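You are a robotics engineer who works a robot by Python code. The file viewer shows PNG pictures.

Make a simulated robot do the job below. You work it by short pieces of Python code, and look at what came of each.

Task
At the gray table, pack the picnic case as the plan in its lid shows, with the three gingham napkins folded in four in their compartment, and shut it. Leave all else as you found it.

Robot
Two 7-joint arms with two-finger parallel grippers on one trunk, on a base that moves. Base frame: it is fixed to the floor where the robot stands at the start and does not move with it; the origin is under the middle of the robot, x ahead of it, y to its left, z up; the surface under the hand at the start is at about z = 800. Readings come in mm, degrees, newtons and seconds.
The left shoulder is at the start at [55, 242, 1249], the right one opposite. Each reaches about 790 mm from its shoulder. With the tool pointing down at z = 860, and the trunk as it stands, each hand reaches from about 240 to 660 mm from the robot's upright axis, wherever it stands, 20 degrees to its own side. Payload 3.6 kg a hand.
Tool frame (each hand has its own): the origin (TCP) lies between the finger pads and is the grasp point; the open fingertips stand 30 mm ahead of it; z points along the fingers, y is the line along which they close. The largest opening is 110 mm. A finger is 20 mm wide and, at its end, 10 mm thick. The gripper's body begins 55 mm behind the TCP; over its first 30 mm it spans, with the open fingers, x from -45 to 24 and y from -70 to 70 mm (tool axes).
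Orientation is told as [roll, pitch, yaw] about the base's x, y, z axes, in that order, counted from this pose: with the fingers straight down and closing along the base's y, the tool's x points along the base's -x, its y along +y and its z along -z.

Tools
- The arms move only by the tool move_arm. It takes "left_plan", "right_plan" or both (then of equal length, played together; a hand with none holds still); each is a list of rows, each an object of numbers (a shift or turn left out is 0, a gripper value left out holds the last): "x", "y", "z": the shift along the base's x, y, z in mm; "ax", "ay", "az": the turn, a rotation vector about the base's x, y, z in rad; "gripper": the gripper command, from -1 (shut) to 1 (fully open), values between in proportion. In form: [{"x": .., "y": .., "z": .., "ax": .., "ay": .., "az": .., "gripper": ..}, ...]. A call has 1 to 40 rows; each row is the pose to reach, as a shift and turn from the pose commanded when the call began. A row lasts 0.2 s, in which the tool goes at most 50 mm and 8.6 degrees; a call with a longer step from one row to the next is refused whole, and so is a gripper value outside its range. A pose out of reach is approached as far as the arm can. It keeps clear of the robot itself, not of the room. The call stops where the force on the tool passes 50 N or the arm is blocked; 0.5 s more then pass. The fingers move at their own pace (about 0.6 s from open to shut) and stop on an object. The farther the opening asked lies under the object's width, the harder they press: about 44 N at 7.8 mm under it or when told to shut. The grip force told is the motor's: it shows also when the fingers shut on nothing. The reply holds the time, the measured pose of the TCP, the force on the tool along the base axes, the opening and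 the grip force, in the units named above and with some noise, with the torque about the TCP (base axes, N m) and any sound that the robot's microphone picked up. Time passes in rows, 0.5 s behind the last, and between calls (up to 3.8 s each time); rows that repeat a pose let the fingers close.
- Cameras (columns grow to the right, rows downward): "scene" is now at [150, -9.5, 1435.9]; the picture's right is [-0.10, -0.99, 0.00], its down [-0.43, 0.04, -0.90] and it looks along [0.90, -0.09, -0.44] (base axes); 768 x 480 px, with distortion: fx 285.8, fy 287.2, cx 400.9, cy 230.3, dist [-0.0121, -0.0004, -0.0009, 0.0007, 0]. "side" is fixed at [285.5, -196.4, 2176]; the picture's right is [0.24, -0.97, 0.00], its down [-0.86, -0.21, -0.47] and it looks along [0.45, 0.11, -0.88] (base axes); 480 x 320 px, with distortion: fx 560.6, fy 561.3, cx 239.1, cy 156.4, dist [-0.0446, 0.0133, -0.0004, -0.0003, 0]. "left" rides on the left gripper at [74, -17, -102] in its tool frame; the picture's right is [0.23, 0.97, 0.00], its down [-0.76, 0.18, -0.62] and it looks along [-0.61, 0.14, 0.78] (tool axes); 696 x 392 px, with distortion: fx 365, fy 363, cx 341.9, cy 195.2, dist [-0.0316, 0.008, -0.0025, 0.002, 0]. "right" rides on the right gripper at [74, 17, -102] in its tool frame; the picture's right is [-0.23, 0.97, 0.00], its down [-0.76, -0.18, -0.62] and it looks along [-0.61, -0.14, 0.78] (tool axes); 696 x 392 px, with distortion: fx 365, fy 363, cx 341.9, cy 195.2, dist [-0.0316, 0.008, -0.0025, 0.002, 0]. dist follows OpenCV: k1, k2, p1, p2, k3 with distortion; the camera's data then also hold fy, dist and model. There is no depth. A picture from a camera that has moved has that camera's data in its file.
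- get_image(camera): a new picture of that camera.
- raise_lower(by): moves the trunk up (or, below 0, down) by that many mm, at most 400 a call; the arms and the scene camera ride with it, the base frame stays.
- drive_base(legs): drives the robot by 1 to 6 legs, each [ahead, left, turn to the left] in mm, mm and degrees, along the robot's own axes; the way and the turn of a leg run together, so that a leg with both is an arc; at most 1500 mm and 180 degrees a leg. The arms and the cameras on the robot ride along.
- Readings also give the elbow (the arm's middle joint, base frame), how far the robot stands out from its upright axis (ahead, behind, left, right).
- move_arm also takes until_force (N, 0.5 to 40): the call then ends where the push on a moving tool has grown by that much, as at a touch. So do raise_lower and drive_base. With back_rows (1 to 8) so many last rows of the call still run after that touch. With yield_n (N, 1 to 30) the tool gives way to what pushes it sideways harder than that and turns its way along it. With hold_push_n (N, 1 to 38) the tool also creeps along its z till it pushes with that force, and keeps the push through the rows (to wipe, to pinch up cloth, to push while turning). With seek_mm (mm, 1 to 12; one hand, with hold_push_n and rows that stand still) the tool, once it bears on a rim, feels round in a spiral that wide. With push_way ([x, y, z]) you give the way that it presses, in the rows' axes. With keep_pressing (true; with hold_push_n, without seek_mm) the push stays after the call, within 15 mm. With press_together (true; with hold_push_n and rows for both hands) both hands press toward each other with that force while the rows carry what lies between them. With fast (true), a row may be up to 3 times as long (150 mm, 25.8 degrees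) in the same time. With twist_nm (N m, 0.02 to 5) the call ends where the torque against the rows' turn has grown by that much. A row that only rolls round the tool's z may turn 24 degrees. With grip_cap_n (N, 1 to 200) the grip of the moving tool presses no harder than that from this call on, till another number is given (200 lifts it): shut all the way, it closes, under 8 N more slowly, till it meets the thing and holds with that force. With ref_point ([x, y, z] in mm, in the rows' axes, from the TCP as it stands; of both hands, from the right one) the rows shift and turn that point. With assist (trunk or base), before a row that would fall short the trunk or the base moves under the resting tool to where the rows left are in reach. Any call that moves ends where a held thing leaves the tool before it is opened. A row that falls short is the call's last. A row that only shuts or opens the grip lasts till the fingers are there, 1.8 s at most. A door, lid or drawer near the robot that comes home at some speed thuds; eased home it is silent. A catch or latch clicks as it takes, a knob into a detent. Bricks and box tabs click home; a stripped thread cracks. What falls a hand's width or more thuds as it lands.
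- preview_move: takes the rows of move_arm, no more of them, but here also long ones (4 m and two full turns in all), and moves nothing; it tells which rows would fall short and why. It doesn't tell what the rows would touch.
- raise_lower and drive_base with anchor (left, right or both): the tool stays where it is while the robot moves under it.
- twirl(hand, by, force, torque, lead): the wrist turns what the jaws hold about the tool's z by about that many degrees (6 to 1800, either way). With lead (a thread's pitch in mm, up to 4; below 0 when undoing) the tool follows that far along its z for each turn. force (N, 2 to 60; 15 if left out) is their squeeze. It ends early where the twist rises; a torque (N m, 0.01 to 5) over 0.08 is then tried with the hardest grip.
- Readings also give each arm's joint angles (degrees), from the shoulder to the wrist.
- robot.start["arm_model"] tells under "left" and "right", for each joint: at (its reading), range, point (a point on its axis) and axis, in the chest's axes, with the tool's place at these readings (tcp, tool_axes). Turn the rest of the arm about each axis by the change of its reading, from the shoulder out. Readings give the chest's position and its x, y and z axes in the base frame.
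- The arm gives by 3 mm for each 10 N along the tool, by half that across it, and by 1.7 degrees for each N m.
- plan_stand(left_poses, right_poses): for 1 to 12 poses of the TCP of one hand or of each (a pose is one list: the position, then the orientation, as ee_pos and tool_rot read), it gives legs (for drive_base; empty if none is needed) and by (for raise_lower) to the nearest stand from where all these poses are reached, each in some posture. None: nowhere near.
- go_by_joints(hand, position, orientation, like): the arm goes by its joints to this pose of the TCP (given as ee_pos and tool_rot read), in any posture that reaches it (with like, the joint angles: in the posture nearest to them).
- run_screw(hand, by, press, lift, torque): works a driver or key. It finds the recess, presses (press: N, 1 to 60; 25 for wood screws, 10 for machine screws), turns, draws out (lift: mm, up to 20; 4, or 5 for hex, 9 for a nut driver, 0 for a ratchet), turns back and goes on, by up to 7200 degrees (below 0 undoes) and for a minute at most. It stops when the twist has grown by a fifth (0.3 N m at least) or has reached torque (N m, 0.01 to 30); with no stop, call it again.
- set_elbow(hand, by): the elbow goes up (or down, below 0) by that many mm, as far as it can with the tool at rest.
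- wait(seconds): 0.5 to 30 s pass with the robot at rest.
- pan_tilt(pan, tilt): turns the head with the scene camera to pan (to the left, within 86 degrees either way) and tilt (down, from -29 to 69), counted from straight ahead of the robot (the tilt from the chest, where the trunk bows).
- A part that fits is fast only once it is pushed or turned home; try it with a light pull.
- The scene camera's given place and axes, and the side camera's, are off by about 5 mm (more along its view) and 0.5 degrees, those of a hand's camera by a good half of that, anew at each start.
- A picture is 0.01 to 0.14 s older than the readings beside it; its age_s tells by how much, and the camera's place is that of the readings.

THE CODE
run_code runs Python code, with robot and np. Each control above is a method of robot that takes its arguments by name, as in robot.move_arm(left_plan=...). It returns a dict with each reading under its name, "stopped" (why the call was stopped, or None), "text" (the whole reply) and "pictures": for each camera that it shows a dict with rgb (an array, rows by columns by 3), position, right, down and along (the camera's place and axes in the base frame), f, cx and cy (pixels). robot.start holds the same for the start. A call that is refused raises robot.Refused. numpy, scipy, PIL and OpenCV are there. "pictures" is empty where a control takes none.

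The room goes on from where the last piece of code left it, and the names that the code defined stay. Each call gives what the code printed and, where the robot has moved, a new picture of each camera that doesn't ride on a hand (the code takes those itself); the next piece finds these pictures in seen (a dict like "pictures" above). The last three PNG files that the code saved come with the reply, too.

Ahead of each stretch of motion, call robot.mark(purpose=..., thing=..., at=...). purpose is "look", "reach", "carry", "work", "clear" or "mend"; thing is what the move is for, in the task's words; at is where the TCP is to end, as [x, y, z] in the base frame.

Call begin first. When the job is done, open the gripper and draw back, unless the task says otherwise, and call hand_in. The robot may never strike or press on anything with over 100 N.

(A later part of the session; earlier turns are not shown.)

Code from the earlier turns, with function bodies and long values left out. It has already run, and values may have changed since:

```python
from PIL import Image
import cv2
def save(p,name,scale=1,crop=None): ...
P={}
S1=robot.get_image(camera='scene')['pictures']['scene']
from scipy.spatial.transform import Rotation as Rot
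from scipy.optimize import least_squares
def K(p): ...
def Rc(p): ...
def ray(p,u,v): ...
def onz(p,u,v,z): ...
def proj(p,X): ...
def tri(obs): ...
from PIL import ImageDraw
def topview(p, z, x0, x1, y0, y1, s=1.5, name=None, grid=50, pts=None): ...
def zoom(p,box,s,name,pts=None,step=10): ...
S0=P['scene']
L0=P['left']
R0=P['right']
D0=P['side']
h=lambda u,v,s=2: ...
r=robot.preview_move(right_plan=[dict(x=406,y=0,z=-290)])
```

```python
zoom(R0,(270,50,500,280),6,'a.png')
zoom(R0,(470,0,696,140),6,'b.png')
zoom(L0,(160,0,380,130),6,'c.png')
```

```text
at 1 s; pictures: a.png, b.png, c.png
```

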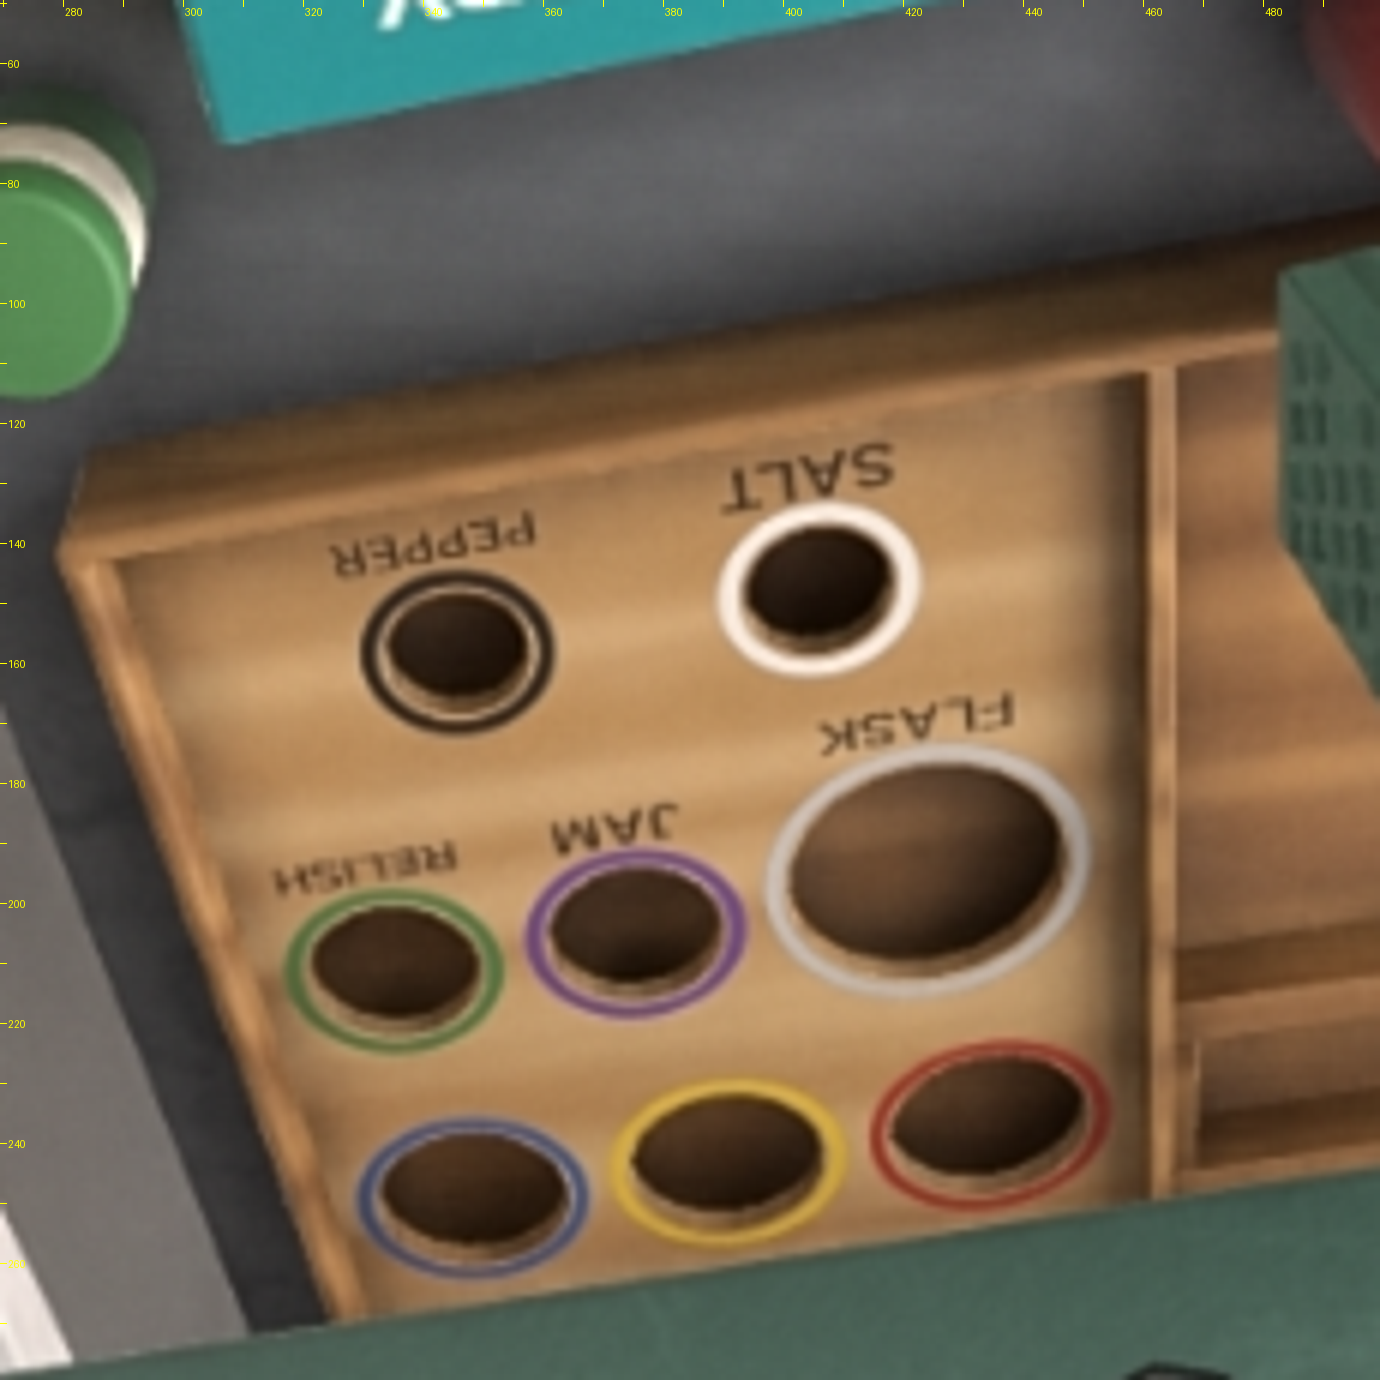

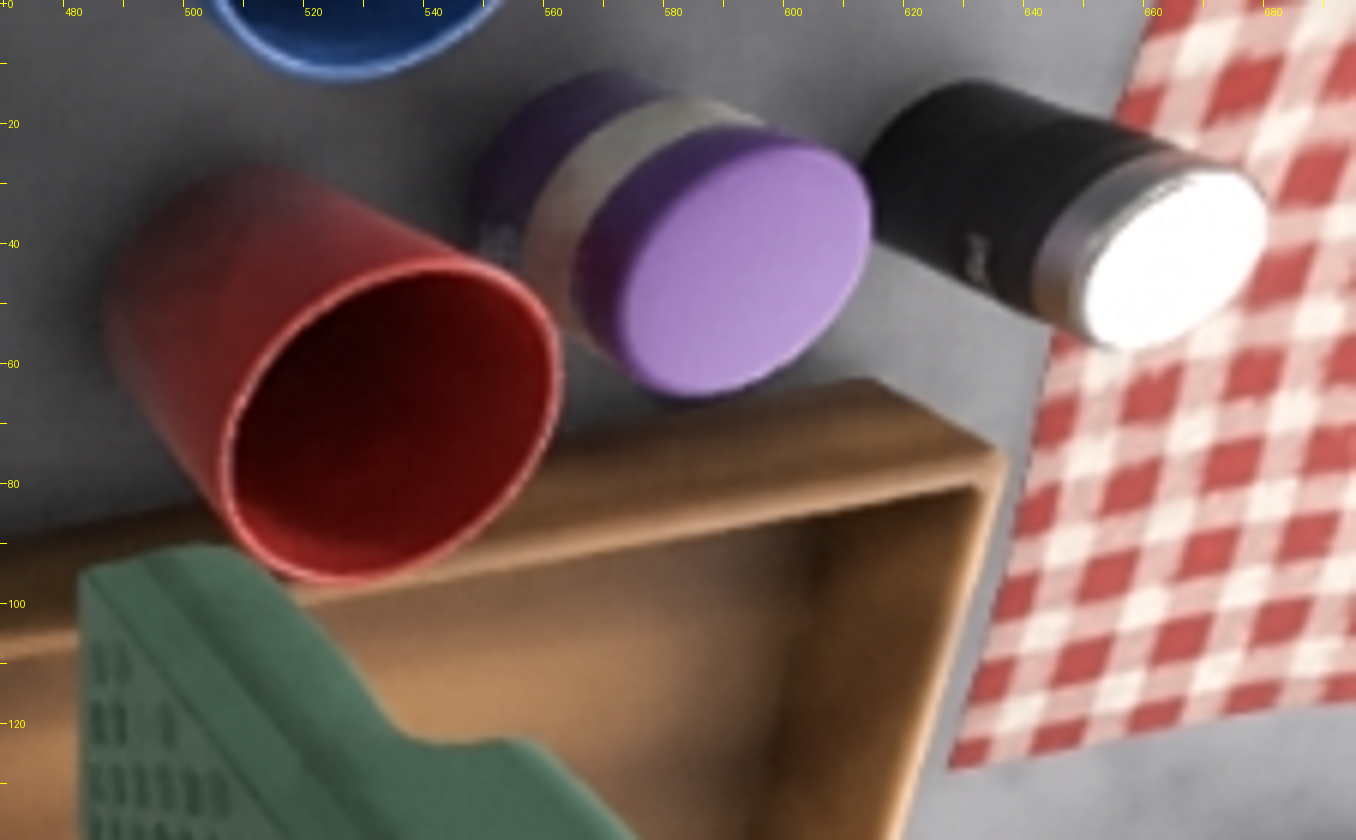

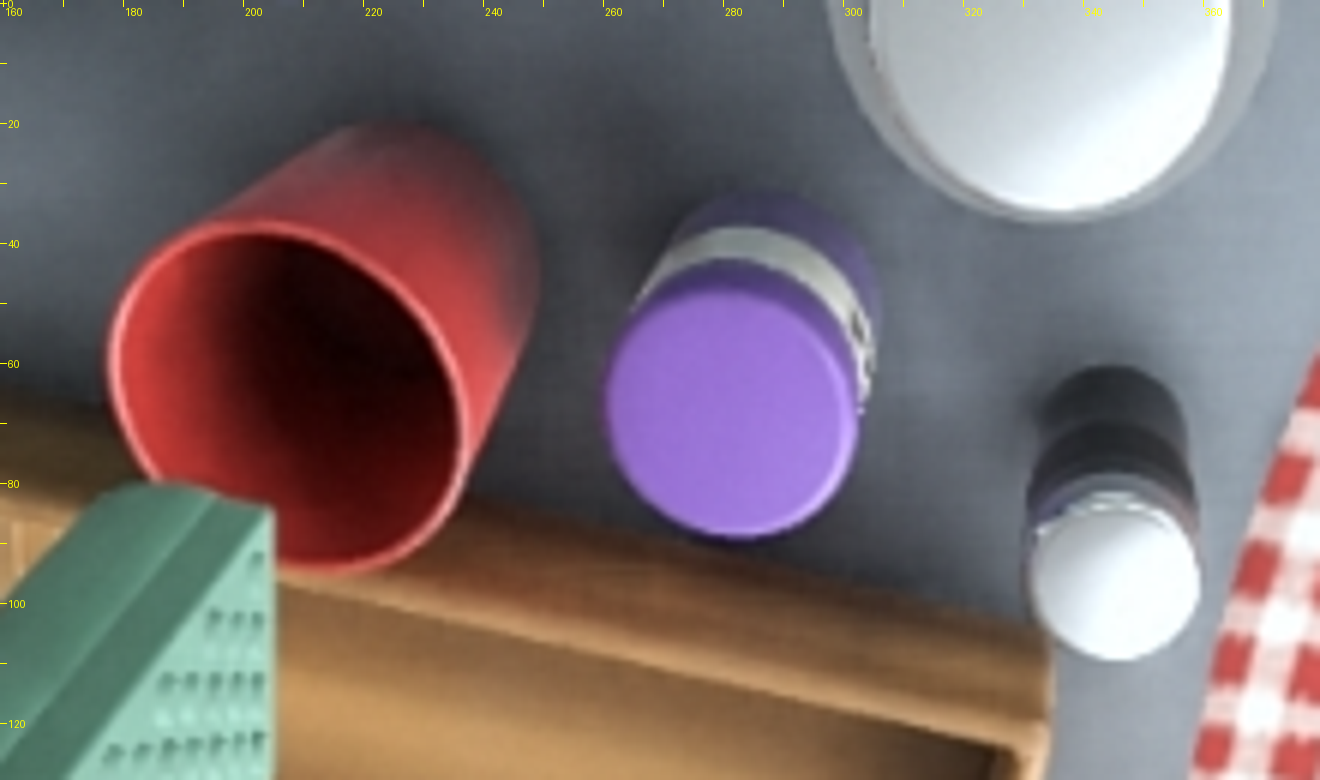

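```python
zoom(S0,(290,180,540,440),5,'a.png')
zoom(D0,(110,80,380,320),5,'b.png')
zoom(R0,(190,0,470,130),5,'c.png')
```

```text
at 1 s; pictures: a.png, b.png, c.png
```

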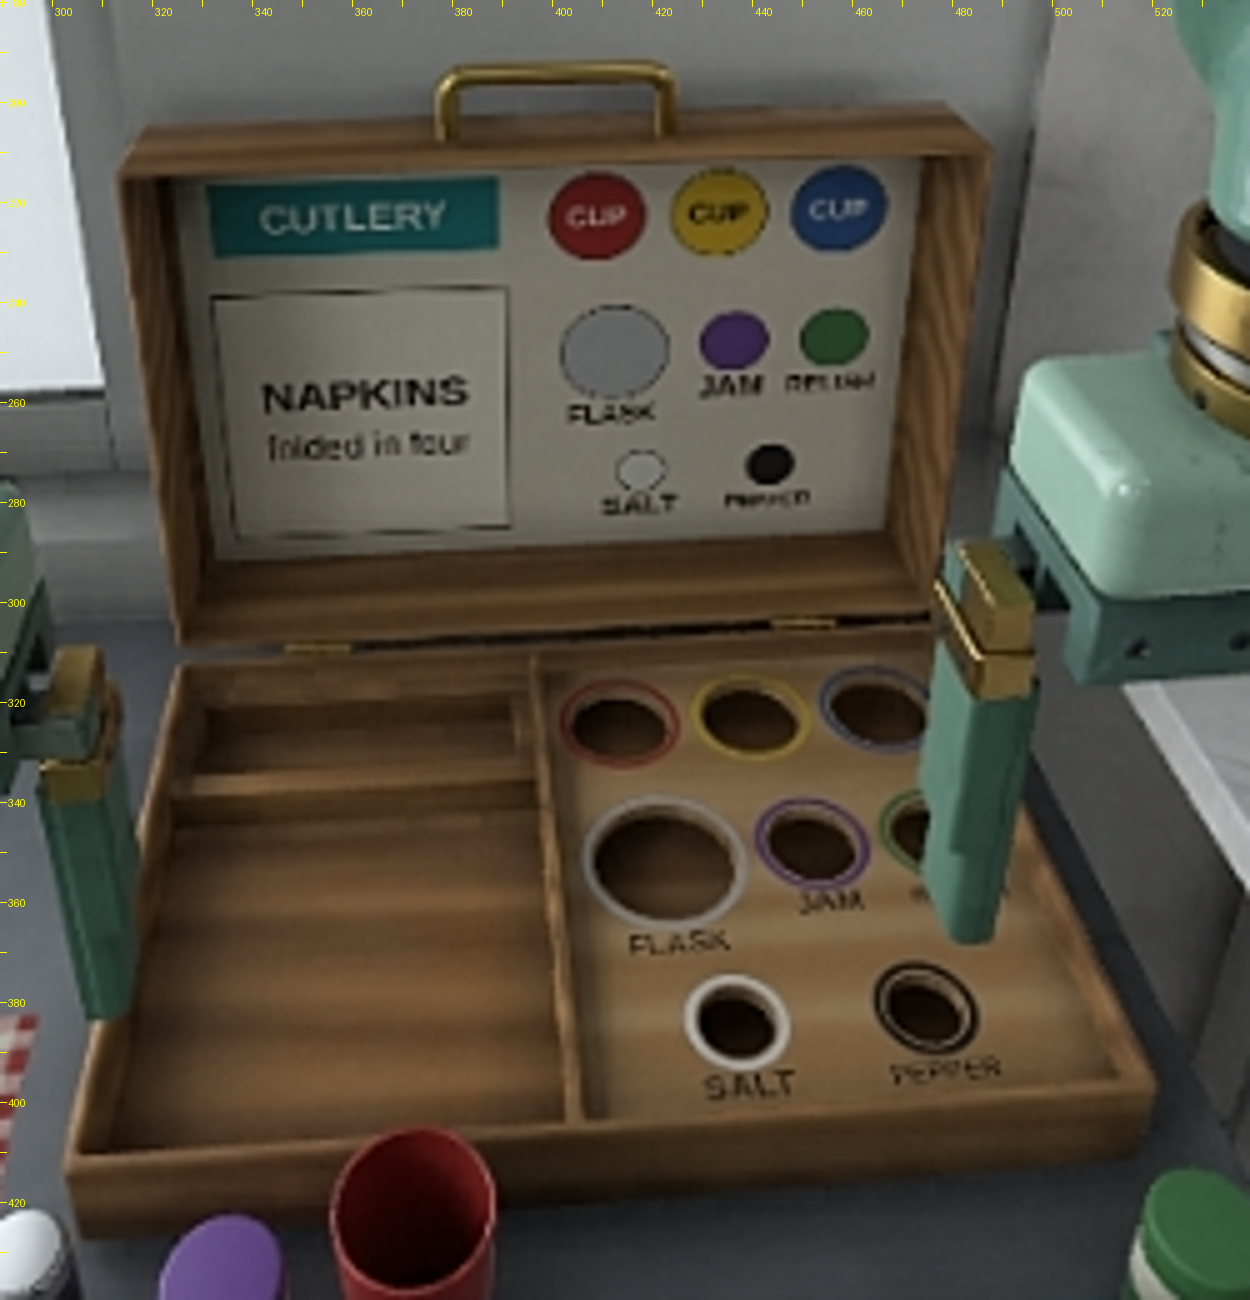

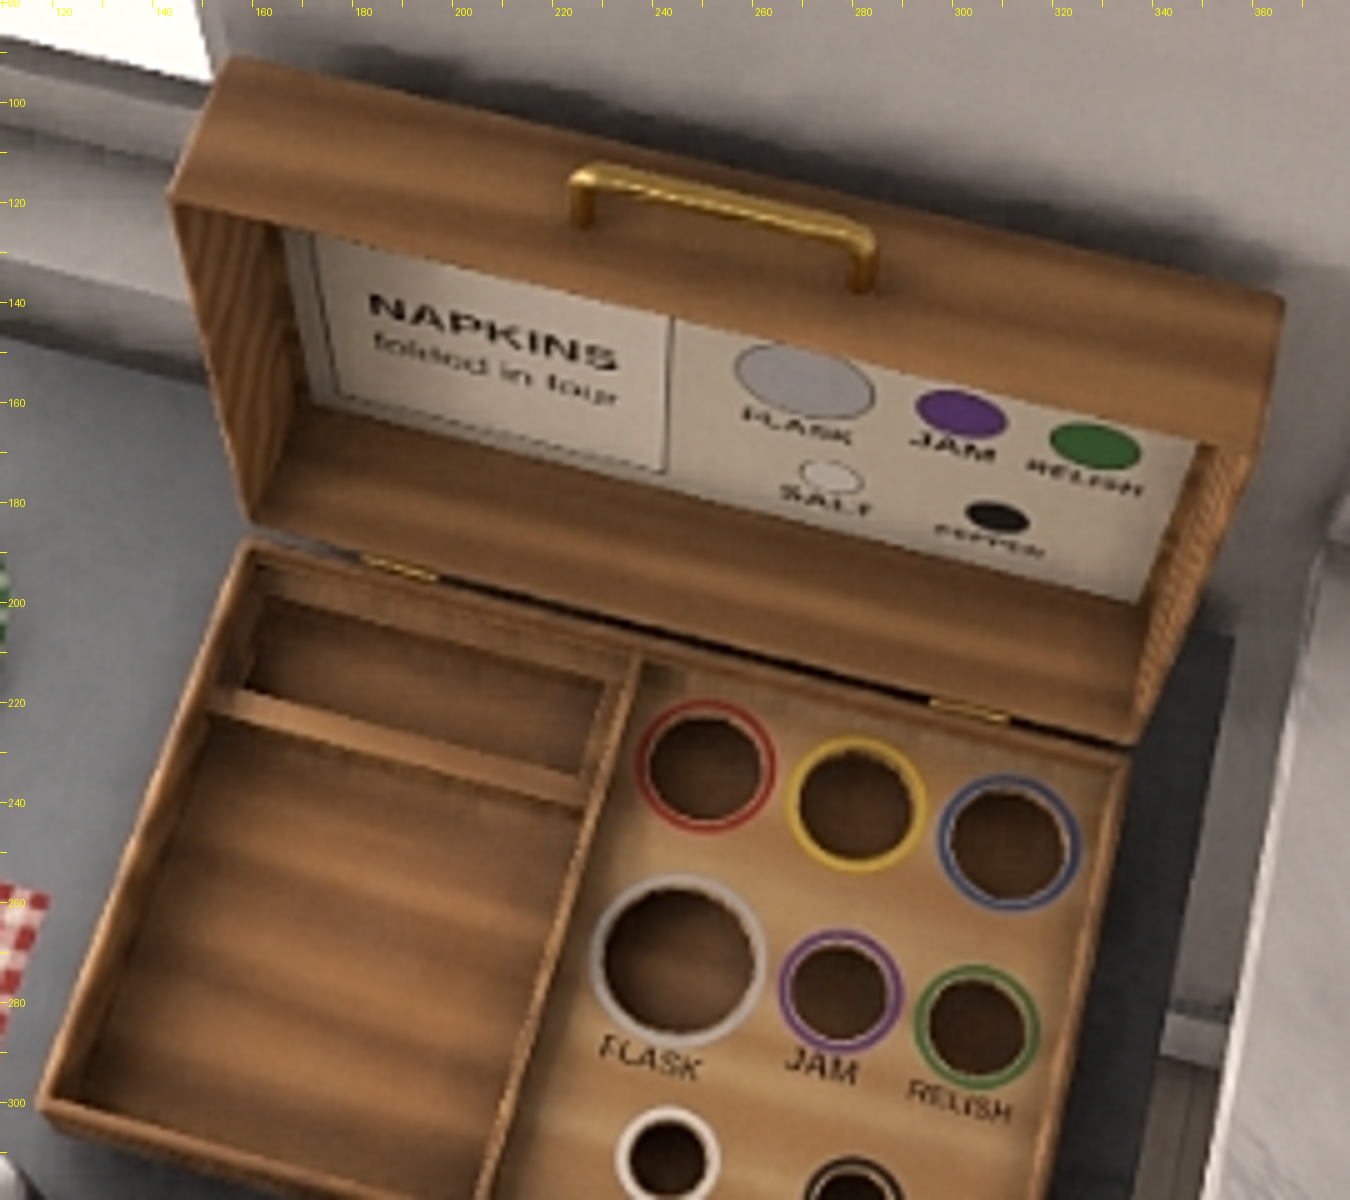

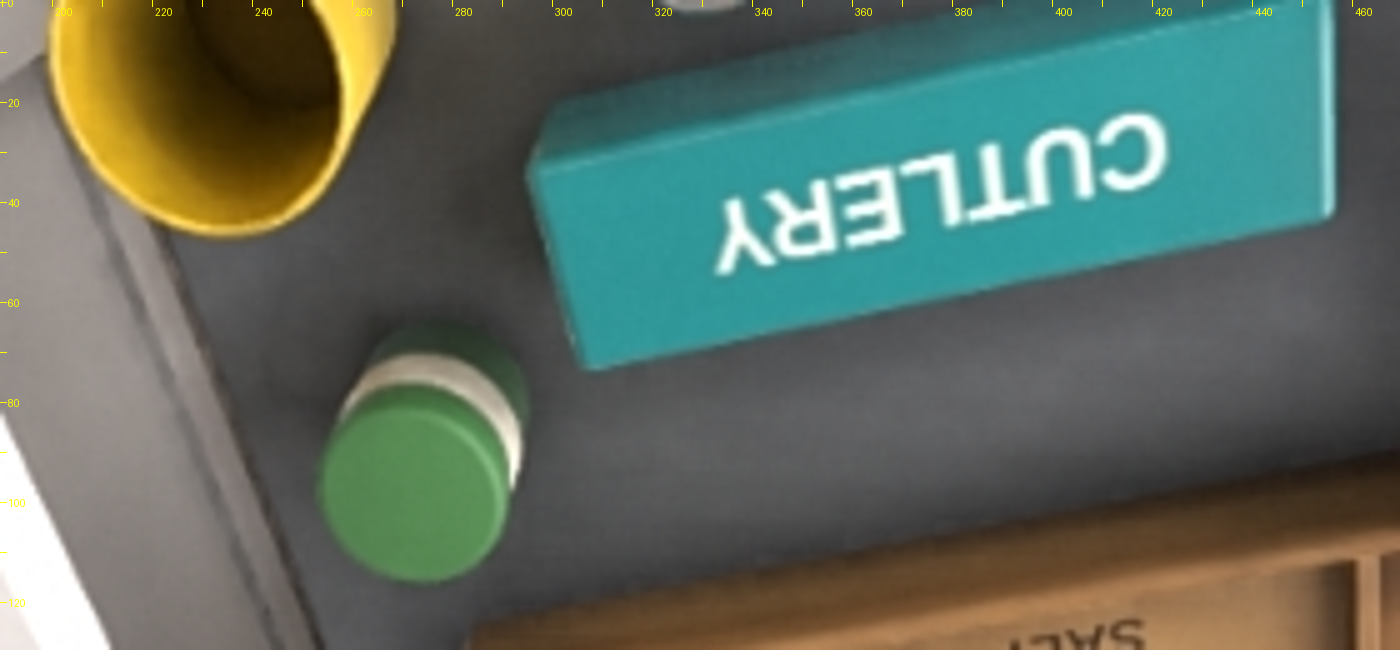

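```python
def Z(x0,y0,s,d): return {k:(x0+u/s-.5,y0+v/s-.5) for k,(u,v) in d.items()}
obs={}
obs['R0']={**Z(270,50,6,dict(hpep=(458,653),hsalt=(819,588),hflask=(928,870),hjam=(637,934),hrel=(394,971),hred=(990,1125),hyel=(728,1163),hblue=(473,1197),cNRt=(56,550),cNRb=(88,452))),
 **Z(470,0,6,dict(cNLt=(1006,452),cNLb=(872,378),rFR=(948,770),red=(390,420),jam=(746,268),pep=(1175,259))),
 **Z(190,0,5,dict(rel=(413,493),kFR=(585,371),kNR=(527,172),kFL=(1335,216)))}
obs['L0']={**Z(160,0,6,dict(red=(288,398),jam=(732,412),pep=(1115,580),cNLt=(1052,735))),**Z(0,0,2,dict(rFR=(693,350),rNL=(1311,41),hsalt=(205,208),hpep=(57,176),bFR=(1090,415)))}
del obs['L0']['bFR']
obs['S0']={**Z(290,180,5,dict(hred=(620,723),hyel=(751,717),hblue=(878,709),hflask=(664,862),hjam=(812,843),hsalt=(737,1021),hpep=(926,1007),cNLt=(64,1162),cNRt=(1158,1085),cFLt=(177,665),cNLb=(80,1238),cNRb=(1137,1155),
  lTFL=(118,172),lTFR=(992,147),lTBL=(147,128),lTBR=(947,102),lBFL=(180,645),hbL=(449,76),hbR=(665,71),h0L=(447,137),h0R=(666,132),pjam=(734,341),prel=(834,337),ppep=(770,464),psalt=(640,470),pflask=(614,352),red=(413,1215))),**Z(0,0,2,dict(rFR=(595,766),rFL=(338,786)))}
obs['D0']={**Z(110,80,5,dict(hred=(706,766),hyel=(857,803),hblue=(1009,842),hflask=(678,960),hjam=(841,991),hrel=(977,1026),hsalt=(667,1158),cNLt=(37,1105),cFLt=(246,538),cFRt=(1133,757),
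  lTFL=(168,193),lTFR=(1258,452),lTBL=(234,56),lTBR=(1285,297),lBFL=(250,522),lBFR=(1133,742),hbL=(585,177),hbR=(865,240),h0L=(582,222),h0R=(861,288),pjam=(961,413),prel=(1095,446),ppep=(997,518),psalt=(831,476),pflask=(805,380))),**Z(0,0,3,dict(rFR=(359,778),rFL=(33,697)))}
obs['S1']={**Z(355,110,6,dict(hred=(720,236),hyel=(889,257),hblue=(1057,276),hflask=(742,397),hjam=(926,410),hrel=(1084,427),hsalt=(787,571),hpep=(1009,598),cNLt=(54,566),cNRt=(1260,721),cFLt=(197,81),cFRt=(1163,180),cNRb=(1208,786),cNLb=(68,635),lBFL=(203,58),lBFR=(1170,165))),
 **Z(330,190,9,dict(red=(841,268),jam=(537,302),pep=(244,211))),**Z(440,225,8,dict(rel=(1007,222),kFL=(135,175),kFR=(822,268),kNR=(840,438))),
 **Z(0,0,2,dict(rFR=(719,362),rFL=(513,342),rNL=(402,532),pjam=(1049,126),prel=(1100,131),ppep=(1046,195),psalt=(985,189),pflask=(988,123)))}
cams=dict(R0=R0,L0=L0,S0=S0,S1=S1,D0=D0); grp=dict(R0='right',L0='left',S0='scene',S1='scene',D0='side')
def corr(p,e):
    q=dict(p);R=Rc(p); q['position']=np.array(p['position'])+R.T@e[:3]
    Rn=Rot.from_rotvec(np.radians(e[3:])).as_matrix()@R
    q['right'],q['down'],q['along']=Rn; return q
names=sorted({k for o in obs.values() for k in o if sum(k in oo for oo in obs.values())>1})
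X0=np.array([tri([(cams[c],*o[k]) for c,o in obs.items() if k in o])[0] for k in names])
G=['right','left','scene','side']; sig=dict(right=[3,3,3,.35,.35,.35],left=[3,3,3,.35,.35,.35],scene=[4,4,7,.5,.5,.5],side=[4,4,7,.5,.5,.5])
def res(v):
    E={g:v[6*i:6*i+6] for i,g in enumerate(G)};X=v[24:].reshape(-1,3);out=[]
    for c,o in obs.items():
        q=corr(cams[c],E[grp[c]]);ks=[k for k in o if k in names]
        out.append(((proj(q,X[[names.index(k) for k in ks]])-np.array([o[k] for k in ks]))/.5).ravel())
    for g in G: out.append(E[g]/np.array(sig[g]))
    hz=X[[i for i,k in enumerate(names) if k in('hred','hyel','hblue','hflask','hjam','hrel','hsalt','hpep')],2]; out.append((hz-hz.mean())/.5)
    hz=X[[i for i,k in enumerate(names) if k in('cNLt','cNRt','cFLt','cFRt')],2]; out.append((hz-hz.mean())/.7)
    return np.concatenate(out)
s=least_squares(res,np.r_[np.zeros(24),X0.ravel()],loss='soft_l1')
EC={g:s.x[6*i:6*i+6] for i,g in enumerate(G)};W=dict(zip(names,s.x[24:].reshape(-1,3)))
for g in G: print(g,EC[g].round(2))
print('rms',np.sqrt((s.fun**2).mean()))
for k in names: print(k,W[k].round(1))
```

```text
right [ 0.74  0.2  -1.56  0.07 -0.45  0.01]
left [ 0.47 -0.59  3.02  0.41 -0.33 -0.03]
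scene [ 4.08 -1.81 -6.44 -0.39  0.06  0.02]
side [ 0.18 -0.85  4.78 -0.08 -0.25  0.04]
rms 0.4262997270735727
cFLt [834.5 148.5 848.3]
cFRt [ 826.8 -318.3  848.3]
cNLb [529.2 154.  802.2]
cNLt [530.2 155.  848.4]
cNRb [ 516.9 -310.   807.5]
cNRt [ 521.1 -313.4  848.3]
h0L [ 878.8  -25.9 1162.5]
h0R [ 876.2 -146.5 1161.9]
hbL [ 879.8  -27.7 1196.9]
hbR [ 878.7 -145.1 1196.1]
hblue [ 772.5 -267.7  833. ]
hflask [ 674.9 -121.7  833.1]
hjam [ 679.2 -202.   833.1]
hpep [ 578.9 -230.1  833.1]
hred [ 776.2 -112.   833.1]
hrel [ 677.9 -270.   833.1]
hsalt [ 580.4 -140.3  833.2]
hyel [ 774.4 -190.1  833.1]
jam [469.9  82.  868.2]
kFL [437.2 -69.3 859.7]
kFR [ 432.8 -246.8  862.9]
kNR [ 387.  -247.7  858.6]
lBFL [839.8 146.4 858.1]
lBFR [ 831.7 -317.8  854.1]
lTBL [ 928.   144.  1155.9]
lTBR [ 916.  -319.7 1159.5]
lTFL [ 851.6  147.5 1160.3]
lTFR [ 841.1 -318.6 1160.1]
pep [482.8 157.3 874.7]
pflask [ 911.  -123.7 1006.7]
pjam [ 909.6 -198.9 1010.1]
ppep [ 904.7 -226.7  920.6]
prel [ 908.  -262.5 1009.8]
psalt [ 907.8 -142.3  919.9]
rFL [638.  495.9 802.7]
rFR [639.9 196.5 801.6]
rNL [334.1 493.8 811. ]
red [476.    8.6 889.5]
rel [ 453.2 -297.4  862.4]
at 1 s; pictures: none, as the robot has not moved
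```

```python
def C(p,g): return corr(p,EC[g])
S1c,R0c,L0c,S0c,D0c=C(S1,'scene'),C(R0,'right'),C(L0,'left'),C(S0,'scene'),C(D0,'side')
def circ_from(p,pts,z):
    Q=np.array([onz(p,u,v,z)[:2] for u,v in pts]);A=np.c_[2*Q,np.ones(len(Q))];x=np.linalg.lstsq(A,(Q**2).sum(1),rcond=None)[0]
    return x[:2].round(1),round(2*float(np.sqrt(x[2]+x[0]**2+x[1]**2)),1)
def zp(x0,y0,s,l): return [(x0+u/s-.5,y0+v/s-.5) for u,v in l]
print('red top',circ_from(S1c,zp(330,190,9,[(710,265),(841,160),(973,268),(843,378)]),889.5))
print('blue top',circ_from(S1c,zp(330,190,9,[(690,625),(832,499),(974,630),(832,757)]),889.5))
print('blue base',circ_from(S1c,zp(330,190,9,[(700,790),(740,860),(810,884),(890,855),(920,790)]),802))
print('yel top',circ_from(S1c,zp(440,225,8,[(1026,535),(1115,446),(1304,620),(1200,714),(1255,520),(1075,640)]),889.5))
print('yel base',circ_from(S1c,zp(440,225,8,[(878,665),(930,760),(1020,794),(900,615)]),802))
print('jam top',circ_from(S1c,zp(330,190,9,[(443,305),(538,224),(633,300),(537,381)]),868))
print('rel top',circ_from(S1c,zp(440,225,8,[(910,205),(990,142),(1104,240),(1025,300)]),868))
for z in (870,875): print('salt top',circ_from(S1c,zp(440,225,8,[(598,535),(655,483),(738,565),(682,615)]),z))
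print('salt base',circ_from(S1c,zp(440,225,8,[(499,635),(525,690),(585,712),(515,598)]),802))
print('flask base',circ_from(S1c,zp(330,190,9,[(195,745),(250,815),(330,834),(420,805),(468,730)]),802))
for z in (885,890,895,900): print('flask shoulder',z,circ_from(S1c,zp(330,190,9,[(135,575),(180,670),(290,704),(410,650),(455,550)]),z),circ_from(L0c,zp(160,0,6,[(829,5),(870,130),(950,200),(1060,223),(1200,160),(1275,30)]),z))
for z in (905,910,915,920): print('flask cap',z,circ_from(S1c,zp(330,190,9,[(156,505),(280,395),(398,495),(275,610)]),z),circ_from(L0c,zp(160,0,6,[(872,20),(940,165),(1060,212),(1180,140),(1230,20)]),z))
topview(R0c,833,520,830,-330,-60,4,'a.png',grid=20)
topview(D0c,836,720,860,-80,170,5,'b.png',grid=20)
topview(S1c,836,720,860,-80,170,5,'c.png',grid=20)
```

```text
red top (array([476.7,   8.4]), 62.8)
blue top (array([382.,   1.]), 62.4)
blue base (array([383.4,   1.3]), 54.8)
yel top (array([ 347.4, -302.8]), 60.9)
yel base (array([ 347.3, -303.1]), 52.5)
jam top (array([470.8,  81.5]), 46.6)
rel top (array([ 450.7, -294.1]), 47.8)
salt top (array([ 346.8, -198. ]), 32.8)
salt top (array([ 344.7, -196.1]), 32.4)
salt base (array([ 344.2, -195.3]), 34.3)
flask base (array([387.1, 122.6]), 71.0)
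flask shoulder 885 (array([383.9, 122. ]), 71.6) (array([385.5, 123.2]), 70.8)
flask shoulder 890 (array([381.3, 120.9]), 70.9) (array([384.6, 123.1]), 69.9)
flask shoulder 895 (array([378.8, 119.7]), 70.2) (array([383.7, 123. ]), 68.9)
flask shoulder 900 (array([376.2, 118.6]), 69.5) (array([382.9, 122.9]), 68.0)
flask cap 905 (array([387. , 124.2]), 53.3) (array([386.4, 123.6]), 53.1)
flask cap 910 (array([384.3, 123. ]), 52.7) (array([385.5, 123.5]), 52.4)
flask cap 915 (array([381.7, 121.8]), 52.2) (array([384.5, 123.3]), 51.6)
flask cap 920 (array([379. , 120.6]), 51.6) (array([383.6, 123.2]), 50.9)
at 1 s; pictures: a.png, b.png, c.png
```

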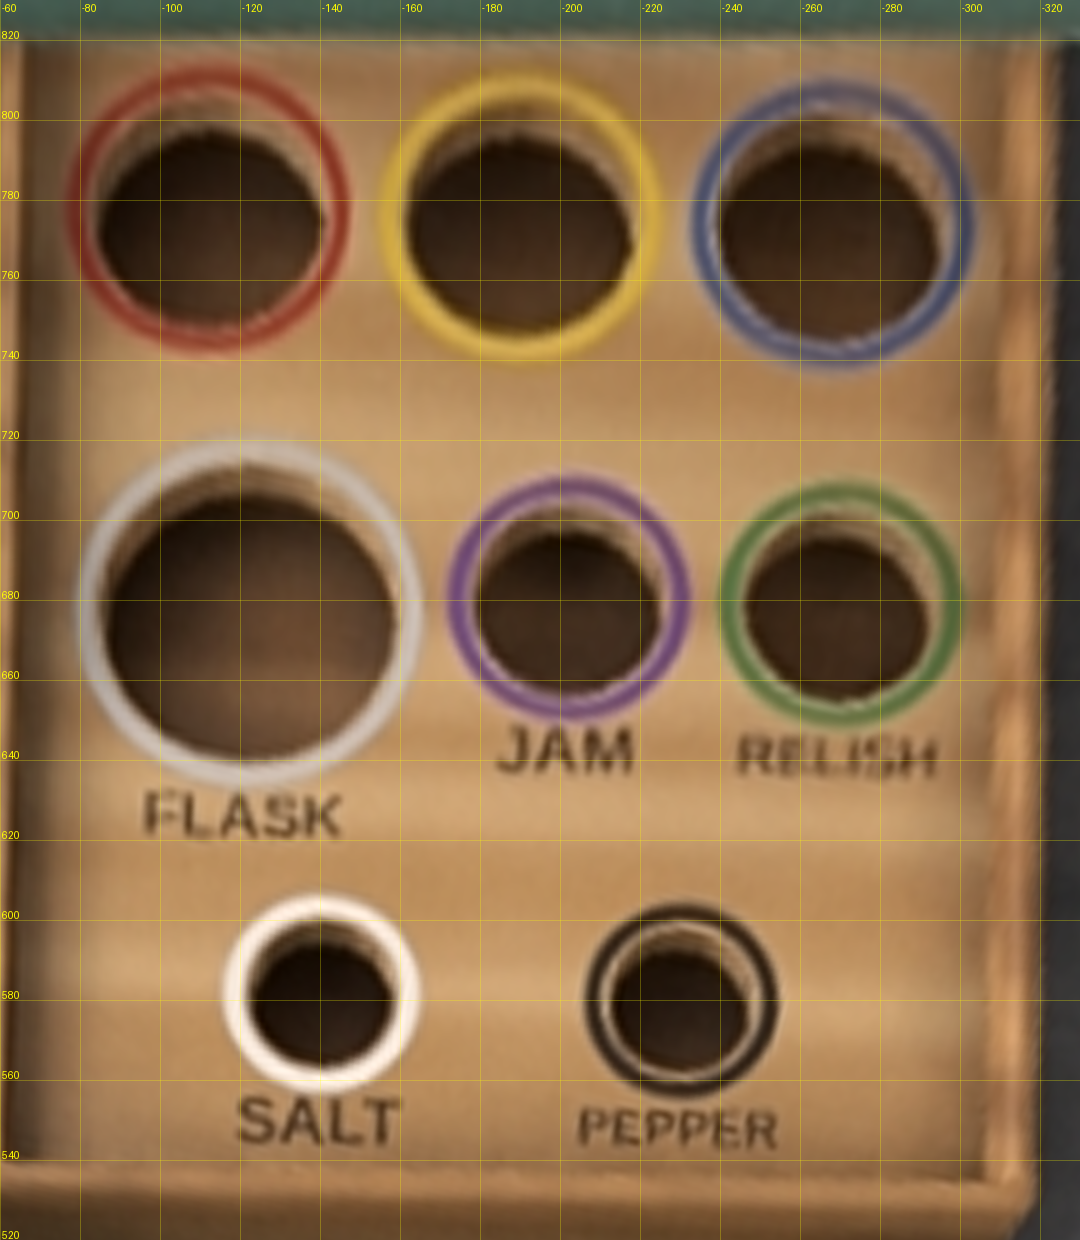

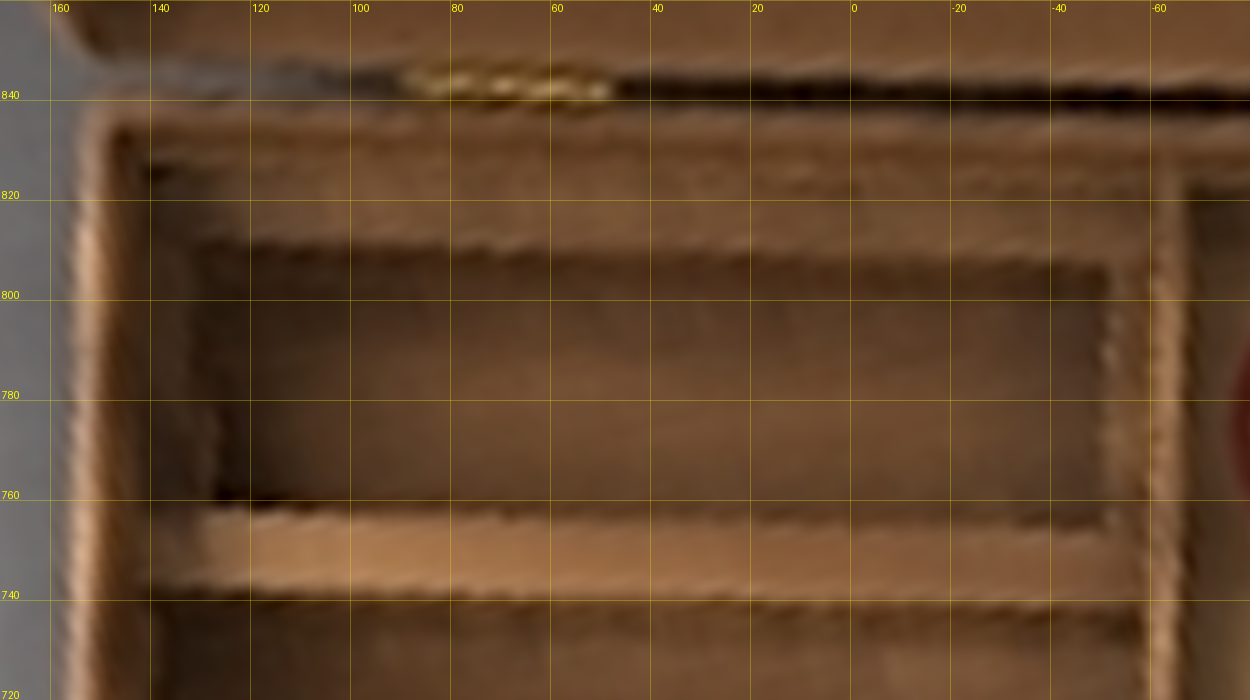

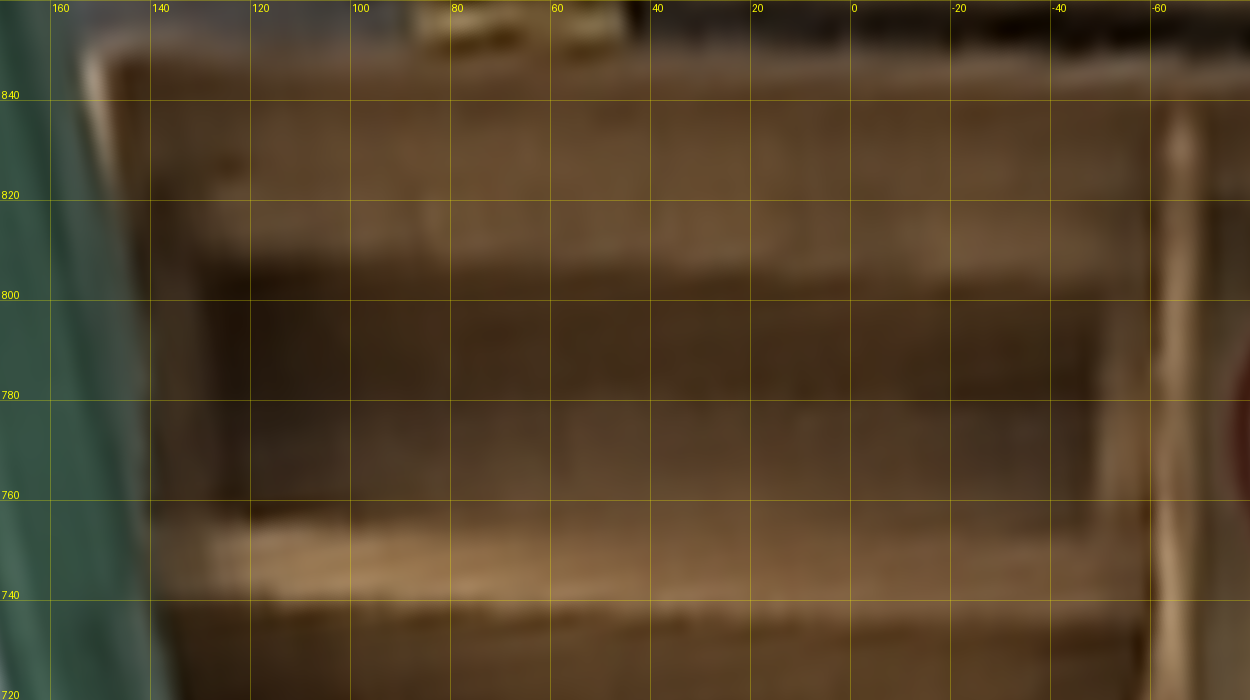

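```python
for n,(u,v) in dict(rleg1=(948,742),rleg2=(965,745),lleg1=(478,657),lleg2=(483,640),wleg=(412,698),wleg2=(416,680)).items(): print(n,onz(S1c,*h(u,v),0).round(0))
print('counter corner',tri([(D0c,*h(1125,568,3)),(S0c,*h(985,545))]))
print('jug handle tip',tri([(R0c,*h(108,290)),(S0c,*h(1352,805)),(S1c,*h(1456,528))]))
for z in (860,900,920,940):
    print(z,[onz(S1c,*h(u,v),z).round(0) for u,v in [(1185,290),(1345,850)]],[onz(R0c,*h(u,v),z).round(0) for u,v in [(272,5),(535,553)]],onz(D0c,*h(1075,950,3),z).round(0))
print('table corners',[onz(S1c,*h(u,v),802).round(0) for u,v in [(93,507),(384,193),(1183,686)]],onz(D0c,*h(1070,622,3),802).round(0))
print('wood table',[onz(S1c,*h(u,v),z).round(0) for u,v,z in [(95,520,750),(95,520,800),(95,520,850)]])
topview(S1c,0,0,900,-700,1100,0.8,'a.png',grid=100)
```

```text
rleg1 [ 321. -290.    0.]
rleg2 [ 320. -328.    0.]
lleg1 [345. 822.   0.]
lleg2 [385. 827.   0.]
wleg [235. 933.   0.]
wleg2 [274. 944.   0.]
counter corner (array([ 938.1, -399.2,  890.5]), [8.4, 8.4])
jug handle tip (array([ 420.5, -537.8,  941.2]), [0.7, 1.6, 1.0])
860 [array([ 808., -427.,  860.]), array([ 164., -417.,  860.])] [array([ 316., -407.,  860.]), array([ 783., -424.,  860.])] [ 626. -402.  860.]
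900 [array([ 757., -395.,  900.]), array([ 161., -386.,  900.])] [array([ 314., -385.,  900.]), array([ 738., -401.,  900.])] [ 616. -396.  900.]
920 [array([ 731., -379.,  920.]), array([ 159., -370.,  920.])] [array([ 312., -374.,  920.]), array([ 715., -390.,  920.])] [ 611. -392.  920.]
940 [array([ 706., -362.,  940.]), array([ 158., -354.,  940.])] [array([ 311., -364.,  940.]), array([ 693., -378.,  940.])] [ 606. -389.  940.]
table corners [array([312., 890., 802.]), array([946., 872., 802.]), array([ 290., -350.,  802.])] [ 924. -365.  802.]
wood table [array([313., 950., 750.]), array([298., 877., 800.]), array([283., 803., 850.])]
at 1 s; pictures: a.png
```

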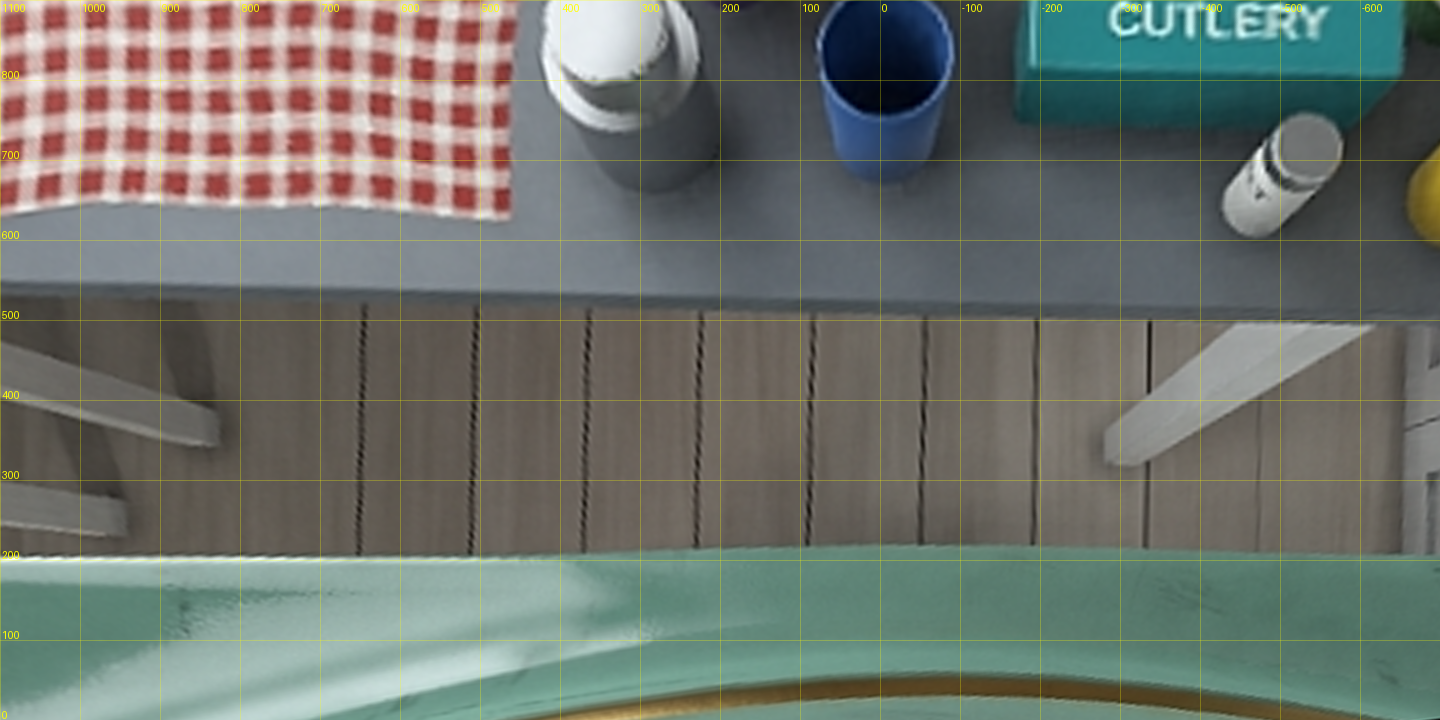

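```python
AM=robot.start['arm_model']
R_REF=np.diag([-1.,1,-1])
def rpy2R(rpy): return Rot.from_euler('xyz',rpy,degrees=True).as_matrix()@R_REF
def R2rpy(R): return Rot.from_matrix(R@R_REF.T).as_euler('xyz',degrees=True)
def fk(hand,q,chest):
    m=AM[hand];R=np.eye(3);t=np.zeros(3);pts=[]
    for i in range(7):
        a=np.array(m['axis'][i]);a=a/np.linalg.norm(a);p=np.array(m['point'][i])
        pts.append(R@p+t)
        Ri=Rot.from_rotvec(a*np.radians(q[i]-m['at'][i])).as_matrix()
        t=R@(p-Ri@p)+t;R=R@Ri
    cp,cR=chest
    return cR@(R@np.array(m['tcp'])+t)+cp, cR@R@np.array(m['tool_axes']).T, [cR@p+cp for p in pts]
def chest_of(r): return np.array(r['chest position']),np.array(r['chest axes']).T
ch0=chest_of(robot.start)
for hd in('left','right'):
    p,R,pts=fk(hd,robot.start[hd+'_joint angles'],ch0);print(p.round(1),R2rpy(R).round(1),np.round(pts))
def ik(hand,pos,R,chest,q0,w=0.02):
    lo,hi=np.array(AM[hand]['range']).T
    def f(q):
        p,Rq,_=fk(hand,q,chest)
        return np.r_[p-pos,200*Rot.from_matrix(Rq@R.T).as_rotvec(),w*(q-q0)]
    s=least_squares(f,np.clip(q0,lo+3.1,hi-3.1),bounds=(lo+3,hi-3))
    return s.x,np.linalg.norm(s.fun[:6]),fk(hand,s.x,chest)[2]
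qR=np.array(robot.start['right_joint angles'])
items=dict(red=(476.5,8.5),blue=(382.5,1),yel=(347.4,-303),jam=(470.5,81.7),rel=(451,-294.5),pep=(483,157.3),salt=(344.5,-195.7),flask=(386.5,123.6),cut=(412,-158.5))
holes=dict(red=(776.4,-112),yel=(774.6,-190.1),blue=(772.8,-267.7),flask=(676.5,-122.2),jam=(680,-202),rel=(678.7,-270),salt=(581.3,-140.3),pep=(579.5,-230.2),cut=(782,40))
for bx,by,dz in [(130,0,-100),(130,60,-100)]:
    ch=(ch0[0]+[bx,by,dz],ch0[1]);print('stand',bx,by,dz)
    for k in items:
        out=[]
        for tgt in (items[k],holes[k]):
            for pit in (0,-20):
                q,e,pts=ik('right',np.r_[tgt,890.],rpy2R([0,pit,0]),ch,qR);out.append((round(e),round(q[3]),round(q[6])))
        print(k,out)
```

```text
[ 390.3  131.4 1167.2] [-0.3 -0.1 -0. ] [[  55.  174. 1249.]
 [  55.  242. 1249.]
 [ 126.  299. 1270.]
 [ 309.  408. 1326.]
 [ 353.  324. 1341.]
 [ 390.  132. 1357.]
 [ 390.  132. 1302.]]
[ 364.2 -189.7 1193.5] [-0.1  0.4  0. ] [[  55. -174. 1249.]
 [  55. -242. 1249.]
 [ 114. -312. 1268.]
 [ 271. -456. 1323.]
 [ 319. -377. 1349.]
 [ 365. -189. 1383.]
 [ 365. -190. 1328.]]
stand 130 0 -100
red [(0, 110, -117), (0, 121, -105), (21, 40, -169), (0, 60, -154)]
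blue [(0, 127, -102), (0, 134, -88), (33, 57, -169), (0, 68, -166)]
yel [(51, 141, -149), (92, 141, -165), (23, 50, -169), (0, 67, -159)]
jam [(0, 98, -115), (0, 108, -104), (0, 79, -164), (0, 98, -144)]
rel [(0, 136, -146), (26, 141, -132), (0, 79, -169), (0, 98, -151)]
pep [(0, 78, -119), (0, 89, -107), (0, 108, -151), (0, 123, -135)]
salt [(56, 141, -108), (99, 141, -87), (0, 104, -142), (0, 119, -127)]
flask [(0, 102, -103), (0, 108, -94), (0, 75, -157), (0, 94, -137)]
cut [(3, 141, -118), (45, 141, -100), (46, 17, -169), (4, 16, -163)]
stand 130 60 -100
red [(0, 119, -119), (0, 130, -108), (23, 48, -169), (0, 65, -158)]
blue [(0, 136, -104), (13, 141, -89), (44, 60, -169), (0, 66, -169)]
yel [(31, 141, -169), (63, 141, -169), (31, 55, -169), (0, 68, -164)]
jam [(0, 109, -115), (0, 120, -104), (0, 79, -169), (0, 98, -150)]
rel [(0, 132, -159), (9, 141, -148), (8, 80, -169), (0, 96, -158)]
pep [(0, 93, -117), (0, 103, -106), (0, 107, -159), (0, 122, -142)]
salt [(60, 141, -127), (107, 141, -125), (0, 107, -148), (0, 122, -132)]
flask [(0, 115, -102), (0, 122, -93), (0, 79, -162), (0, 98, -142)]
cut [(13, 141, -126), (59, 141, -107), (32, 25, -169), (0, 41, -155)]
at 1 s; pictures: none, as the robot has not moved
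```

```python
ST={'r':robot.start}
LOG=[]
def upd(r):
    if 'left_ee_pos' in r: ST['r']=r
    return r
def pose(hd):
    r=ST['r'];return np.array(r[hd+'_ee_pos'],float),rpy2R(r[hd+'_tool_rot'])
GR={'left':110.,'right':110.}
def brief(r=None,hands=('left','right')):
    r=r or ST['r'];s='t %.1f stopped=%s base %s'%(r['t'],r.get('stopped'),r['robot x, y, heading'])
    for hd in hands: s+='\n %s p%s r%s F%s T%s w%.1f gf%.1f q%s el%s'%(hd[0].upper(),r[hd+'_ee_pos'],r[hd+'_tool_rot'],r[hd+'_force'],r[hd+'_wrist_torque'],r[hd+'_gripper_width'],r[hd+'_finger_force'],[round(x) for x in r[hd+'_joint angles']],[round(x) for x in r[hd+'_elbow']])
    known=set(robot.start.keys())
    for k,v in r.items():
        if k not in known: s+='\n  %s: %s'%(k,v)
    print(s)
def dense(p0,R0,w0,wps,blend):
    # wps: (pos, rpy or R or None, width or None)
    Ps=[p0];Rs=[R0];Ws=[w0]
    for w in wps:
        Ps.append(np.array(w[0],float));o=w[1] if len(w)>1 else None
        Rs.append(Rs[-1] if o is None else (np.array(o) if np.shape(o)==(3,3) else rpy2R(o)));Ws.append(Ws[-1] if len(w)<3 or w[2] is None else w[2])
    V=[np.zeros(3)]
    V=[Rot.from_matrix(R@R0.T).as_rotvec() for R in Rs]
    A=np.c_[np.array(Ps),np.array(V)*335,np.array(Ws)*1e-3]
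    out=[A[0]]
    for i in range(1,len(A)-1):
        a,b,c=A[i-1],A[i],A[i+1];l1=max(np.linalg.norm((b-a)[:3]),1e-6);l2=max(np.linalg.norm((c-b)[:3]),1e-6)
        bl=blend[i-1] if np.ndim(blend) else blend
        s=b+(a-b)*min(bl/l1,.5 if i>1 else .7);e=b+(c-b)*min(bl/l2,.5 if i<len(A)-2 else .7)
        for t in np.linspace(0,1,15): out.append((1-t)**2*s+2*t*(1-t)*b+t*t*e)
    out.append(A[-1]);out=np.array(out)
    d=np.diff(out,axis=0);L=np.r_[0,np.cumsum(np.maximum(np.maximum(np.linalg.norm(d[:,:3],axis=1),np.linalg.norm(d[:,3:6],axis=1)),1e-6))]
    return out,L
def prof(n,ramp=2.5):
    i=np.arange(n)+.5;v=np.minimum(1,np.minimum(i+.3,n-i+.1)/ramp);return np.cumsum(v)/v.sum(),v.max()/v.sum()
def rows_for(spec,v=46,blend=40,n=None,base=None,ramp=2.5):
    D={}
    for hd,wps in spec.items():
        p0,R0=(base or {}).get(hd) or pose(hd);D[hd]=(p0,)+dense(p0,R0,GR[hd],wps,blend)
    if n is None:
        n=1
        while any(prof(n,ramp)[1]*L[-1]>v for _,_,L in D.values()): n+=1
    s=prof(n,ramp)[0];out={}
    for hd,(p0,A,L) in D.items():
        B=np.stack([np.interp(s*L[-1],L,A[:,j]) for j in range(7)],1)
        out[hd+'_plan']=[dict(x=float(b[0]-p0[0]),y=float(b[1]-p0[1]),z=float(b[2]-p0[2]),ax=float(b[3]/335),ay=float(b[4]/335),az=float(b[5]/335),gripper=float(np.clip(b[6]*1e3/55-1,-1,1))) for b in B]
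    return out
def go(left=None,right=None,v=46,blend=40,n=None,check=True,dry=False,tail=None,quiet=False,base=None,ramp=2.5,**kw):
    spec={k:w for k,w in (('left',left),('right',right)) if w}
    pl=rows_for(spec,v,blend,n,base,ramp)
    if tail:
        for k in pl:
            for t in tail:
                row=dict(pl[k][-1]);tt=t.get(k[:-5]) if isinstance(t,dict) else t
                if tt is not None: row['gripper']=float(np.clip(tt/55-1,-1,1))
                pl[k].append(row)
    if check or dry:
        pv=robot.preview_move(**pl)
        if dry: print(len(next(iter(pl.values()))),'rows:',pv['text']);return pv
        if 'fall short' in pv['text'] and any('would fall short' in k for k in pv): 
            print('NOT MOVED:',pv['text']);raise RuntimeError('short')
    r=upd(robot.move_arm(**pl,**kw))
    for k in pl: GR[k[:-5]]=(pl[k][-1]['gripper']+1)*55
    if not quiet: brief(r,tuple(spec))
    return r
def grip(left=None,right=None,n=1,**kw):
    pl={}
    for hd,w in (('left',left),('right',right)):
        if w is not None: pl[hd+'_plan']=[dict(gripper=float(np.clip(w/55-1,-1,1)))]*n;GR[hd]=w
    r=upd(robot.move_arm(**pl,**kw));brief(r,tuple(k[:-5] for k in pl));return r
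def pic(c): 
    return C(robot.get_image(camera=c)['pictures'][c],c)
robot.mark(purpose="reach",thing="salt",at=[344.5,-195.7,872])
r=upd(robot.raise_lower(by=-100));brief();print(r['chest position'],r['chest axes'],r['stands out'],r['trunk travel left (down, up)'])
go(right=[([350,-197,960],[0,0,-30],62)],left=[([380,380,1090],[0,0,0],None)],dry=True)
```

```text
t 3.2 stopped=None base [0.5, -0.2, 0.2]
 L p[389.3, 131.1, 1067.5] r[-0.3, -0.1, -0.2] F[-0.2, 0.0, 0.2] T[-0.02, 0.0, 0.0] w110.1 gf0.1 q[122, 39, -92, 122, -106, 110, -133] el[328, 415, 1242]
 R p[363.3, -189.2, 1093.7] r[0.0, 0.2, 0.0] F[-0.1, 0.1, -0.2] T[0.0, -0.01, 0.01] w110.1 gf0.1 q[122, 50, -85, 128, -107, 122, -142] el[289, -464, 1231]
[65.0, 0.0, 1151.4] [[0.9835, 0.0, -0.181], [0.0, 1.0, 0.0], [0.181, 0.0, 0.9835]] [450.0, 270.0, 480.0, 530.0] [-264.0, 499.0]
8 rows: left hand would fall short: row 7, 8 (row 7: joint 1, 7 at its end (1 is at the shoulder); short by 21.0 mm and 0.0 degrees; another posture of the arm reaches the last pose; with assist the robot looks for a place from which the rows are in reach)
at 3 s; pictures: scene, side
```

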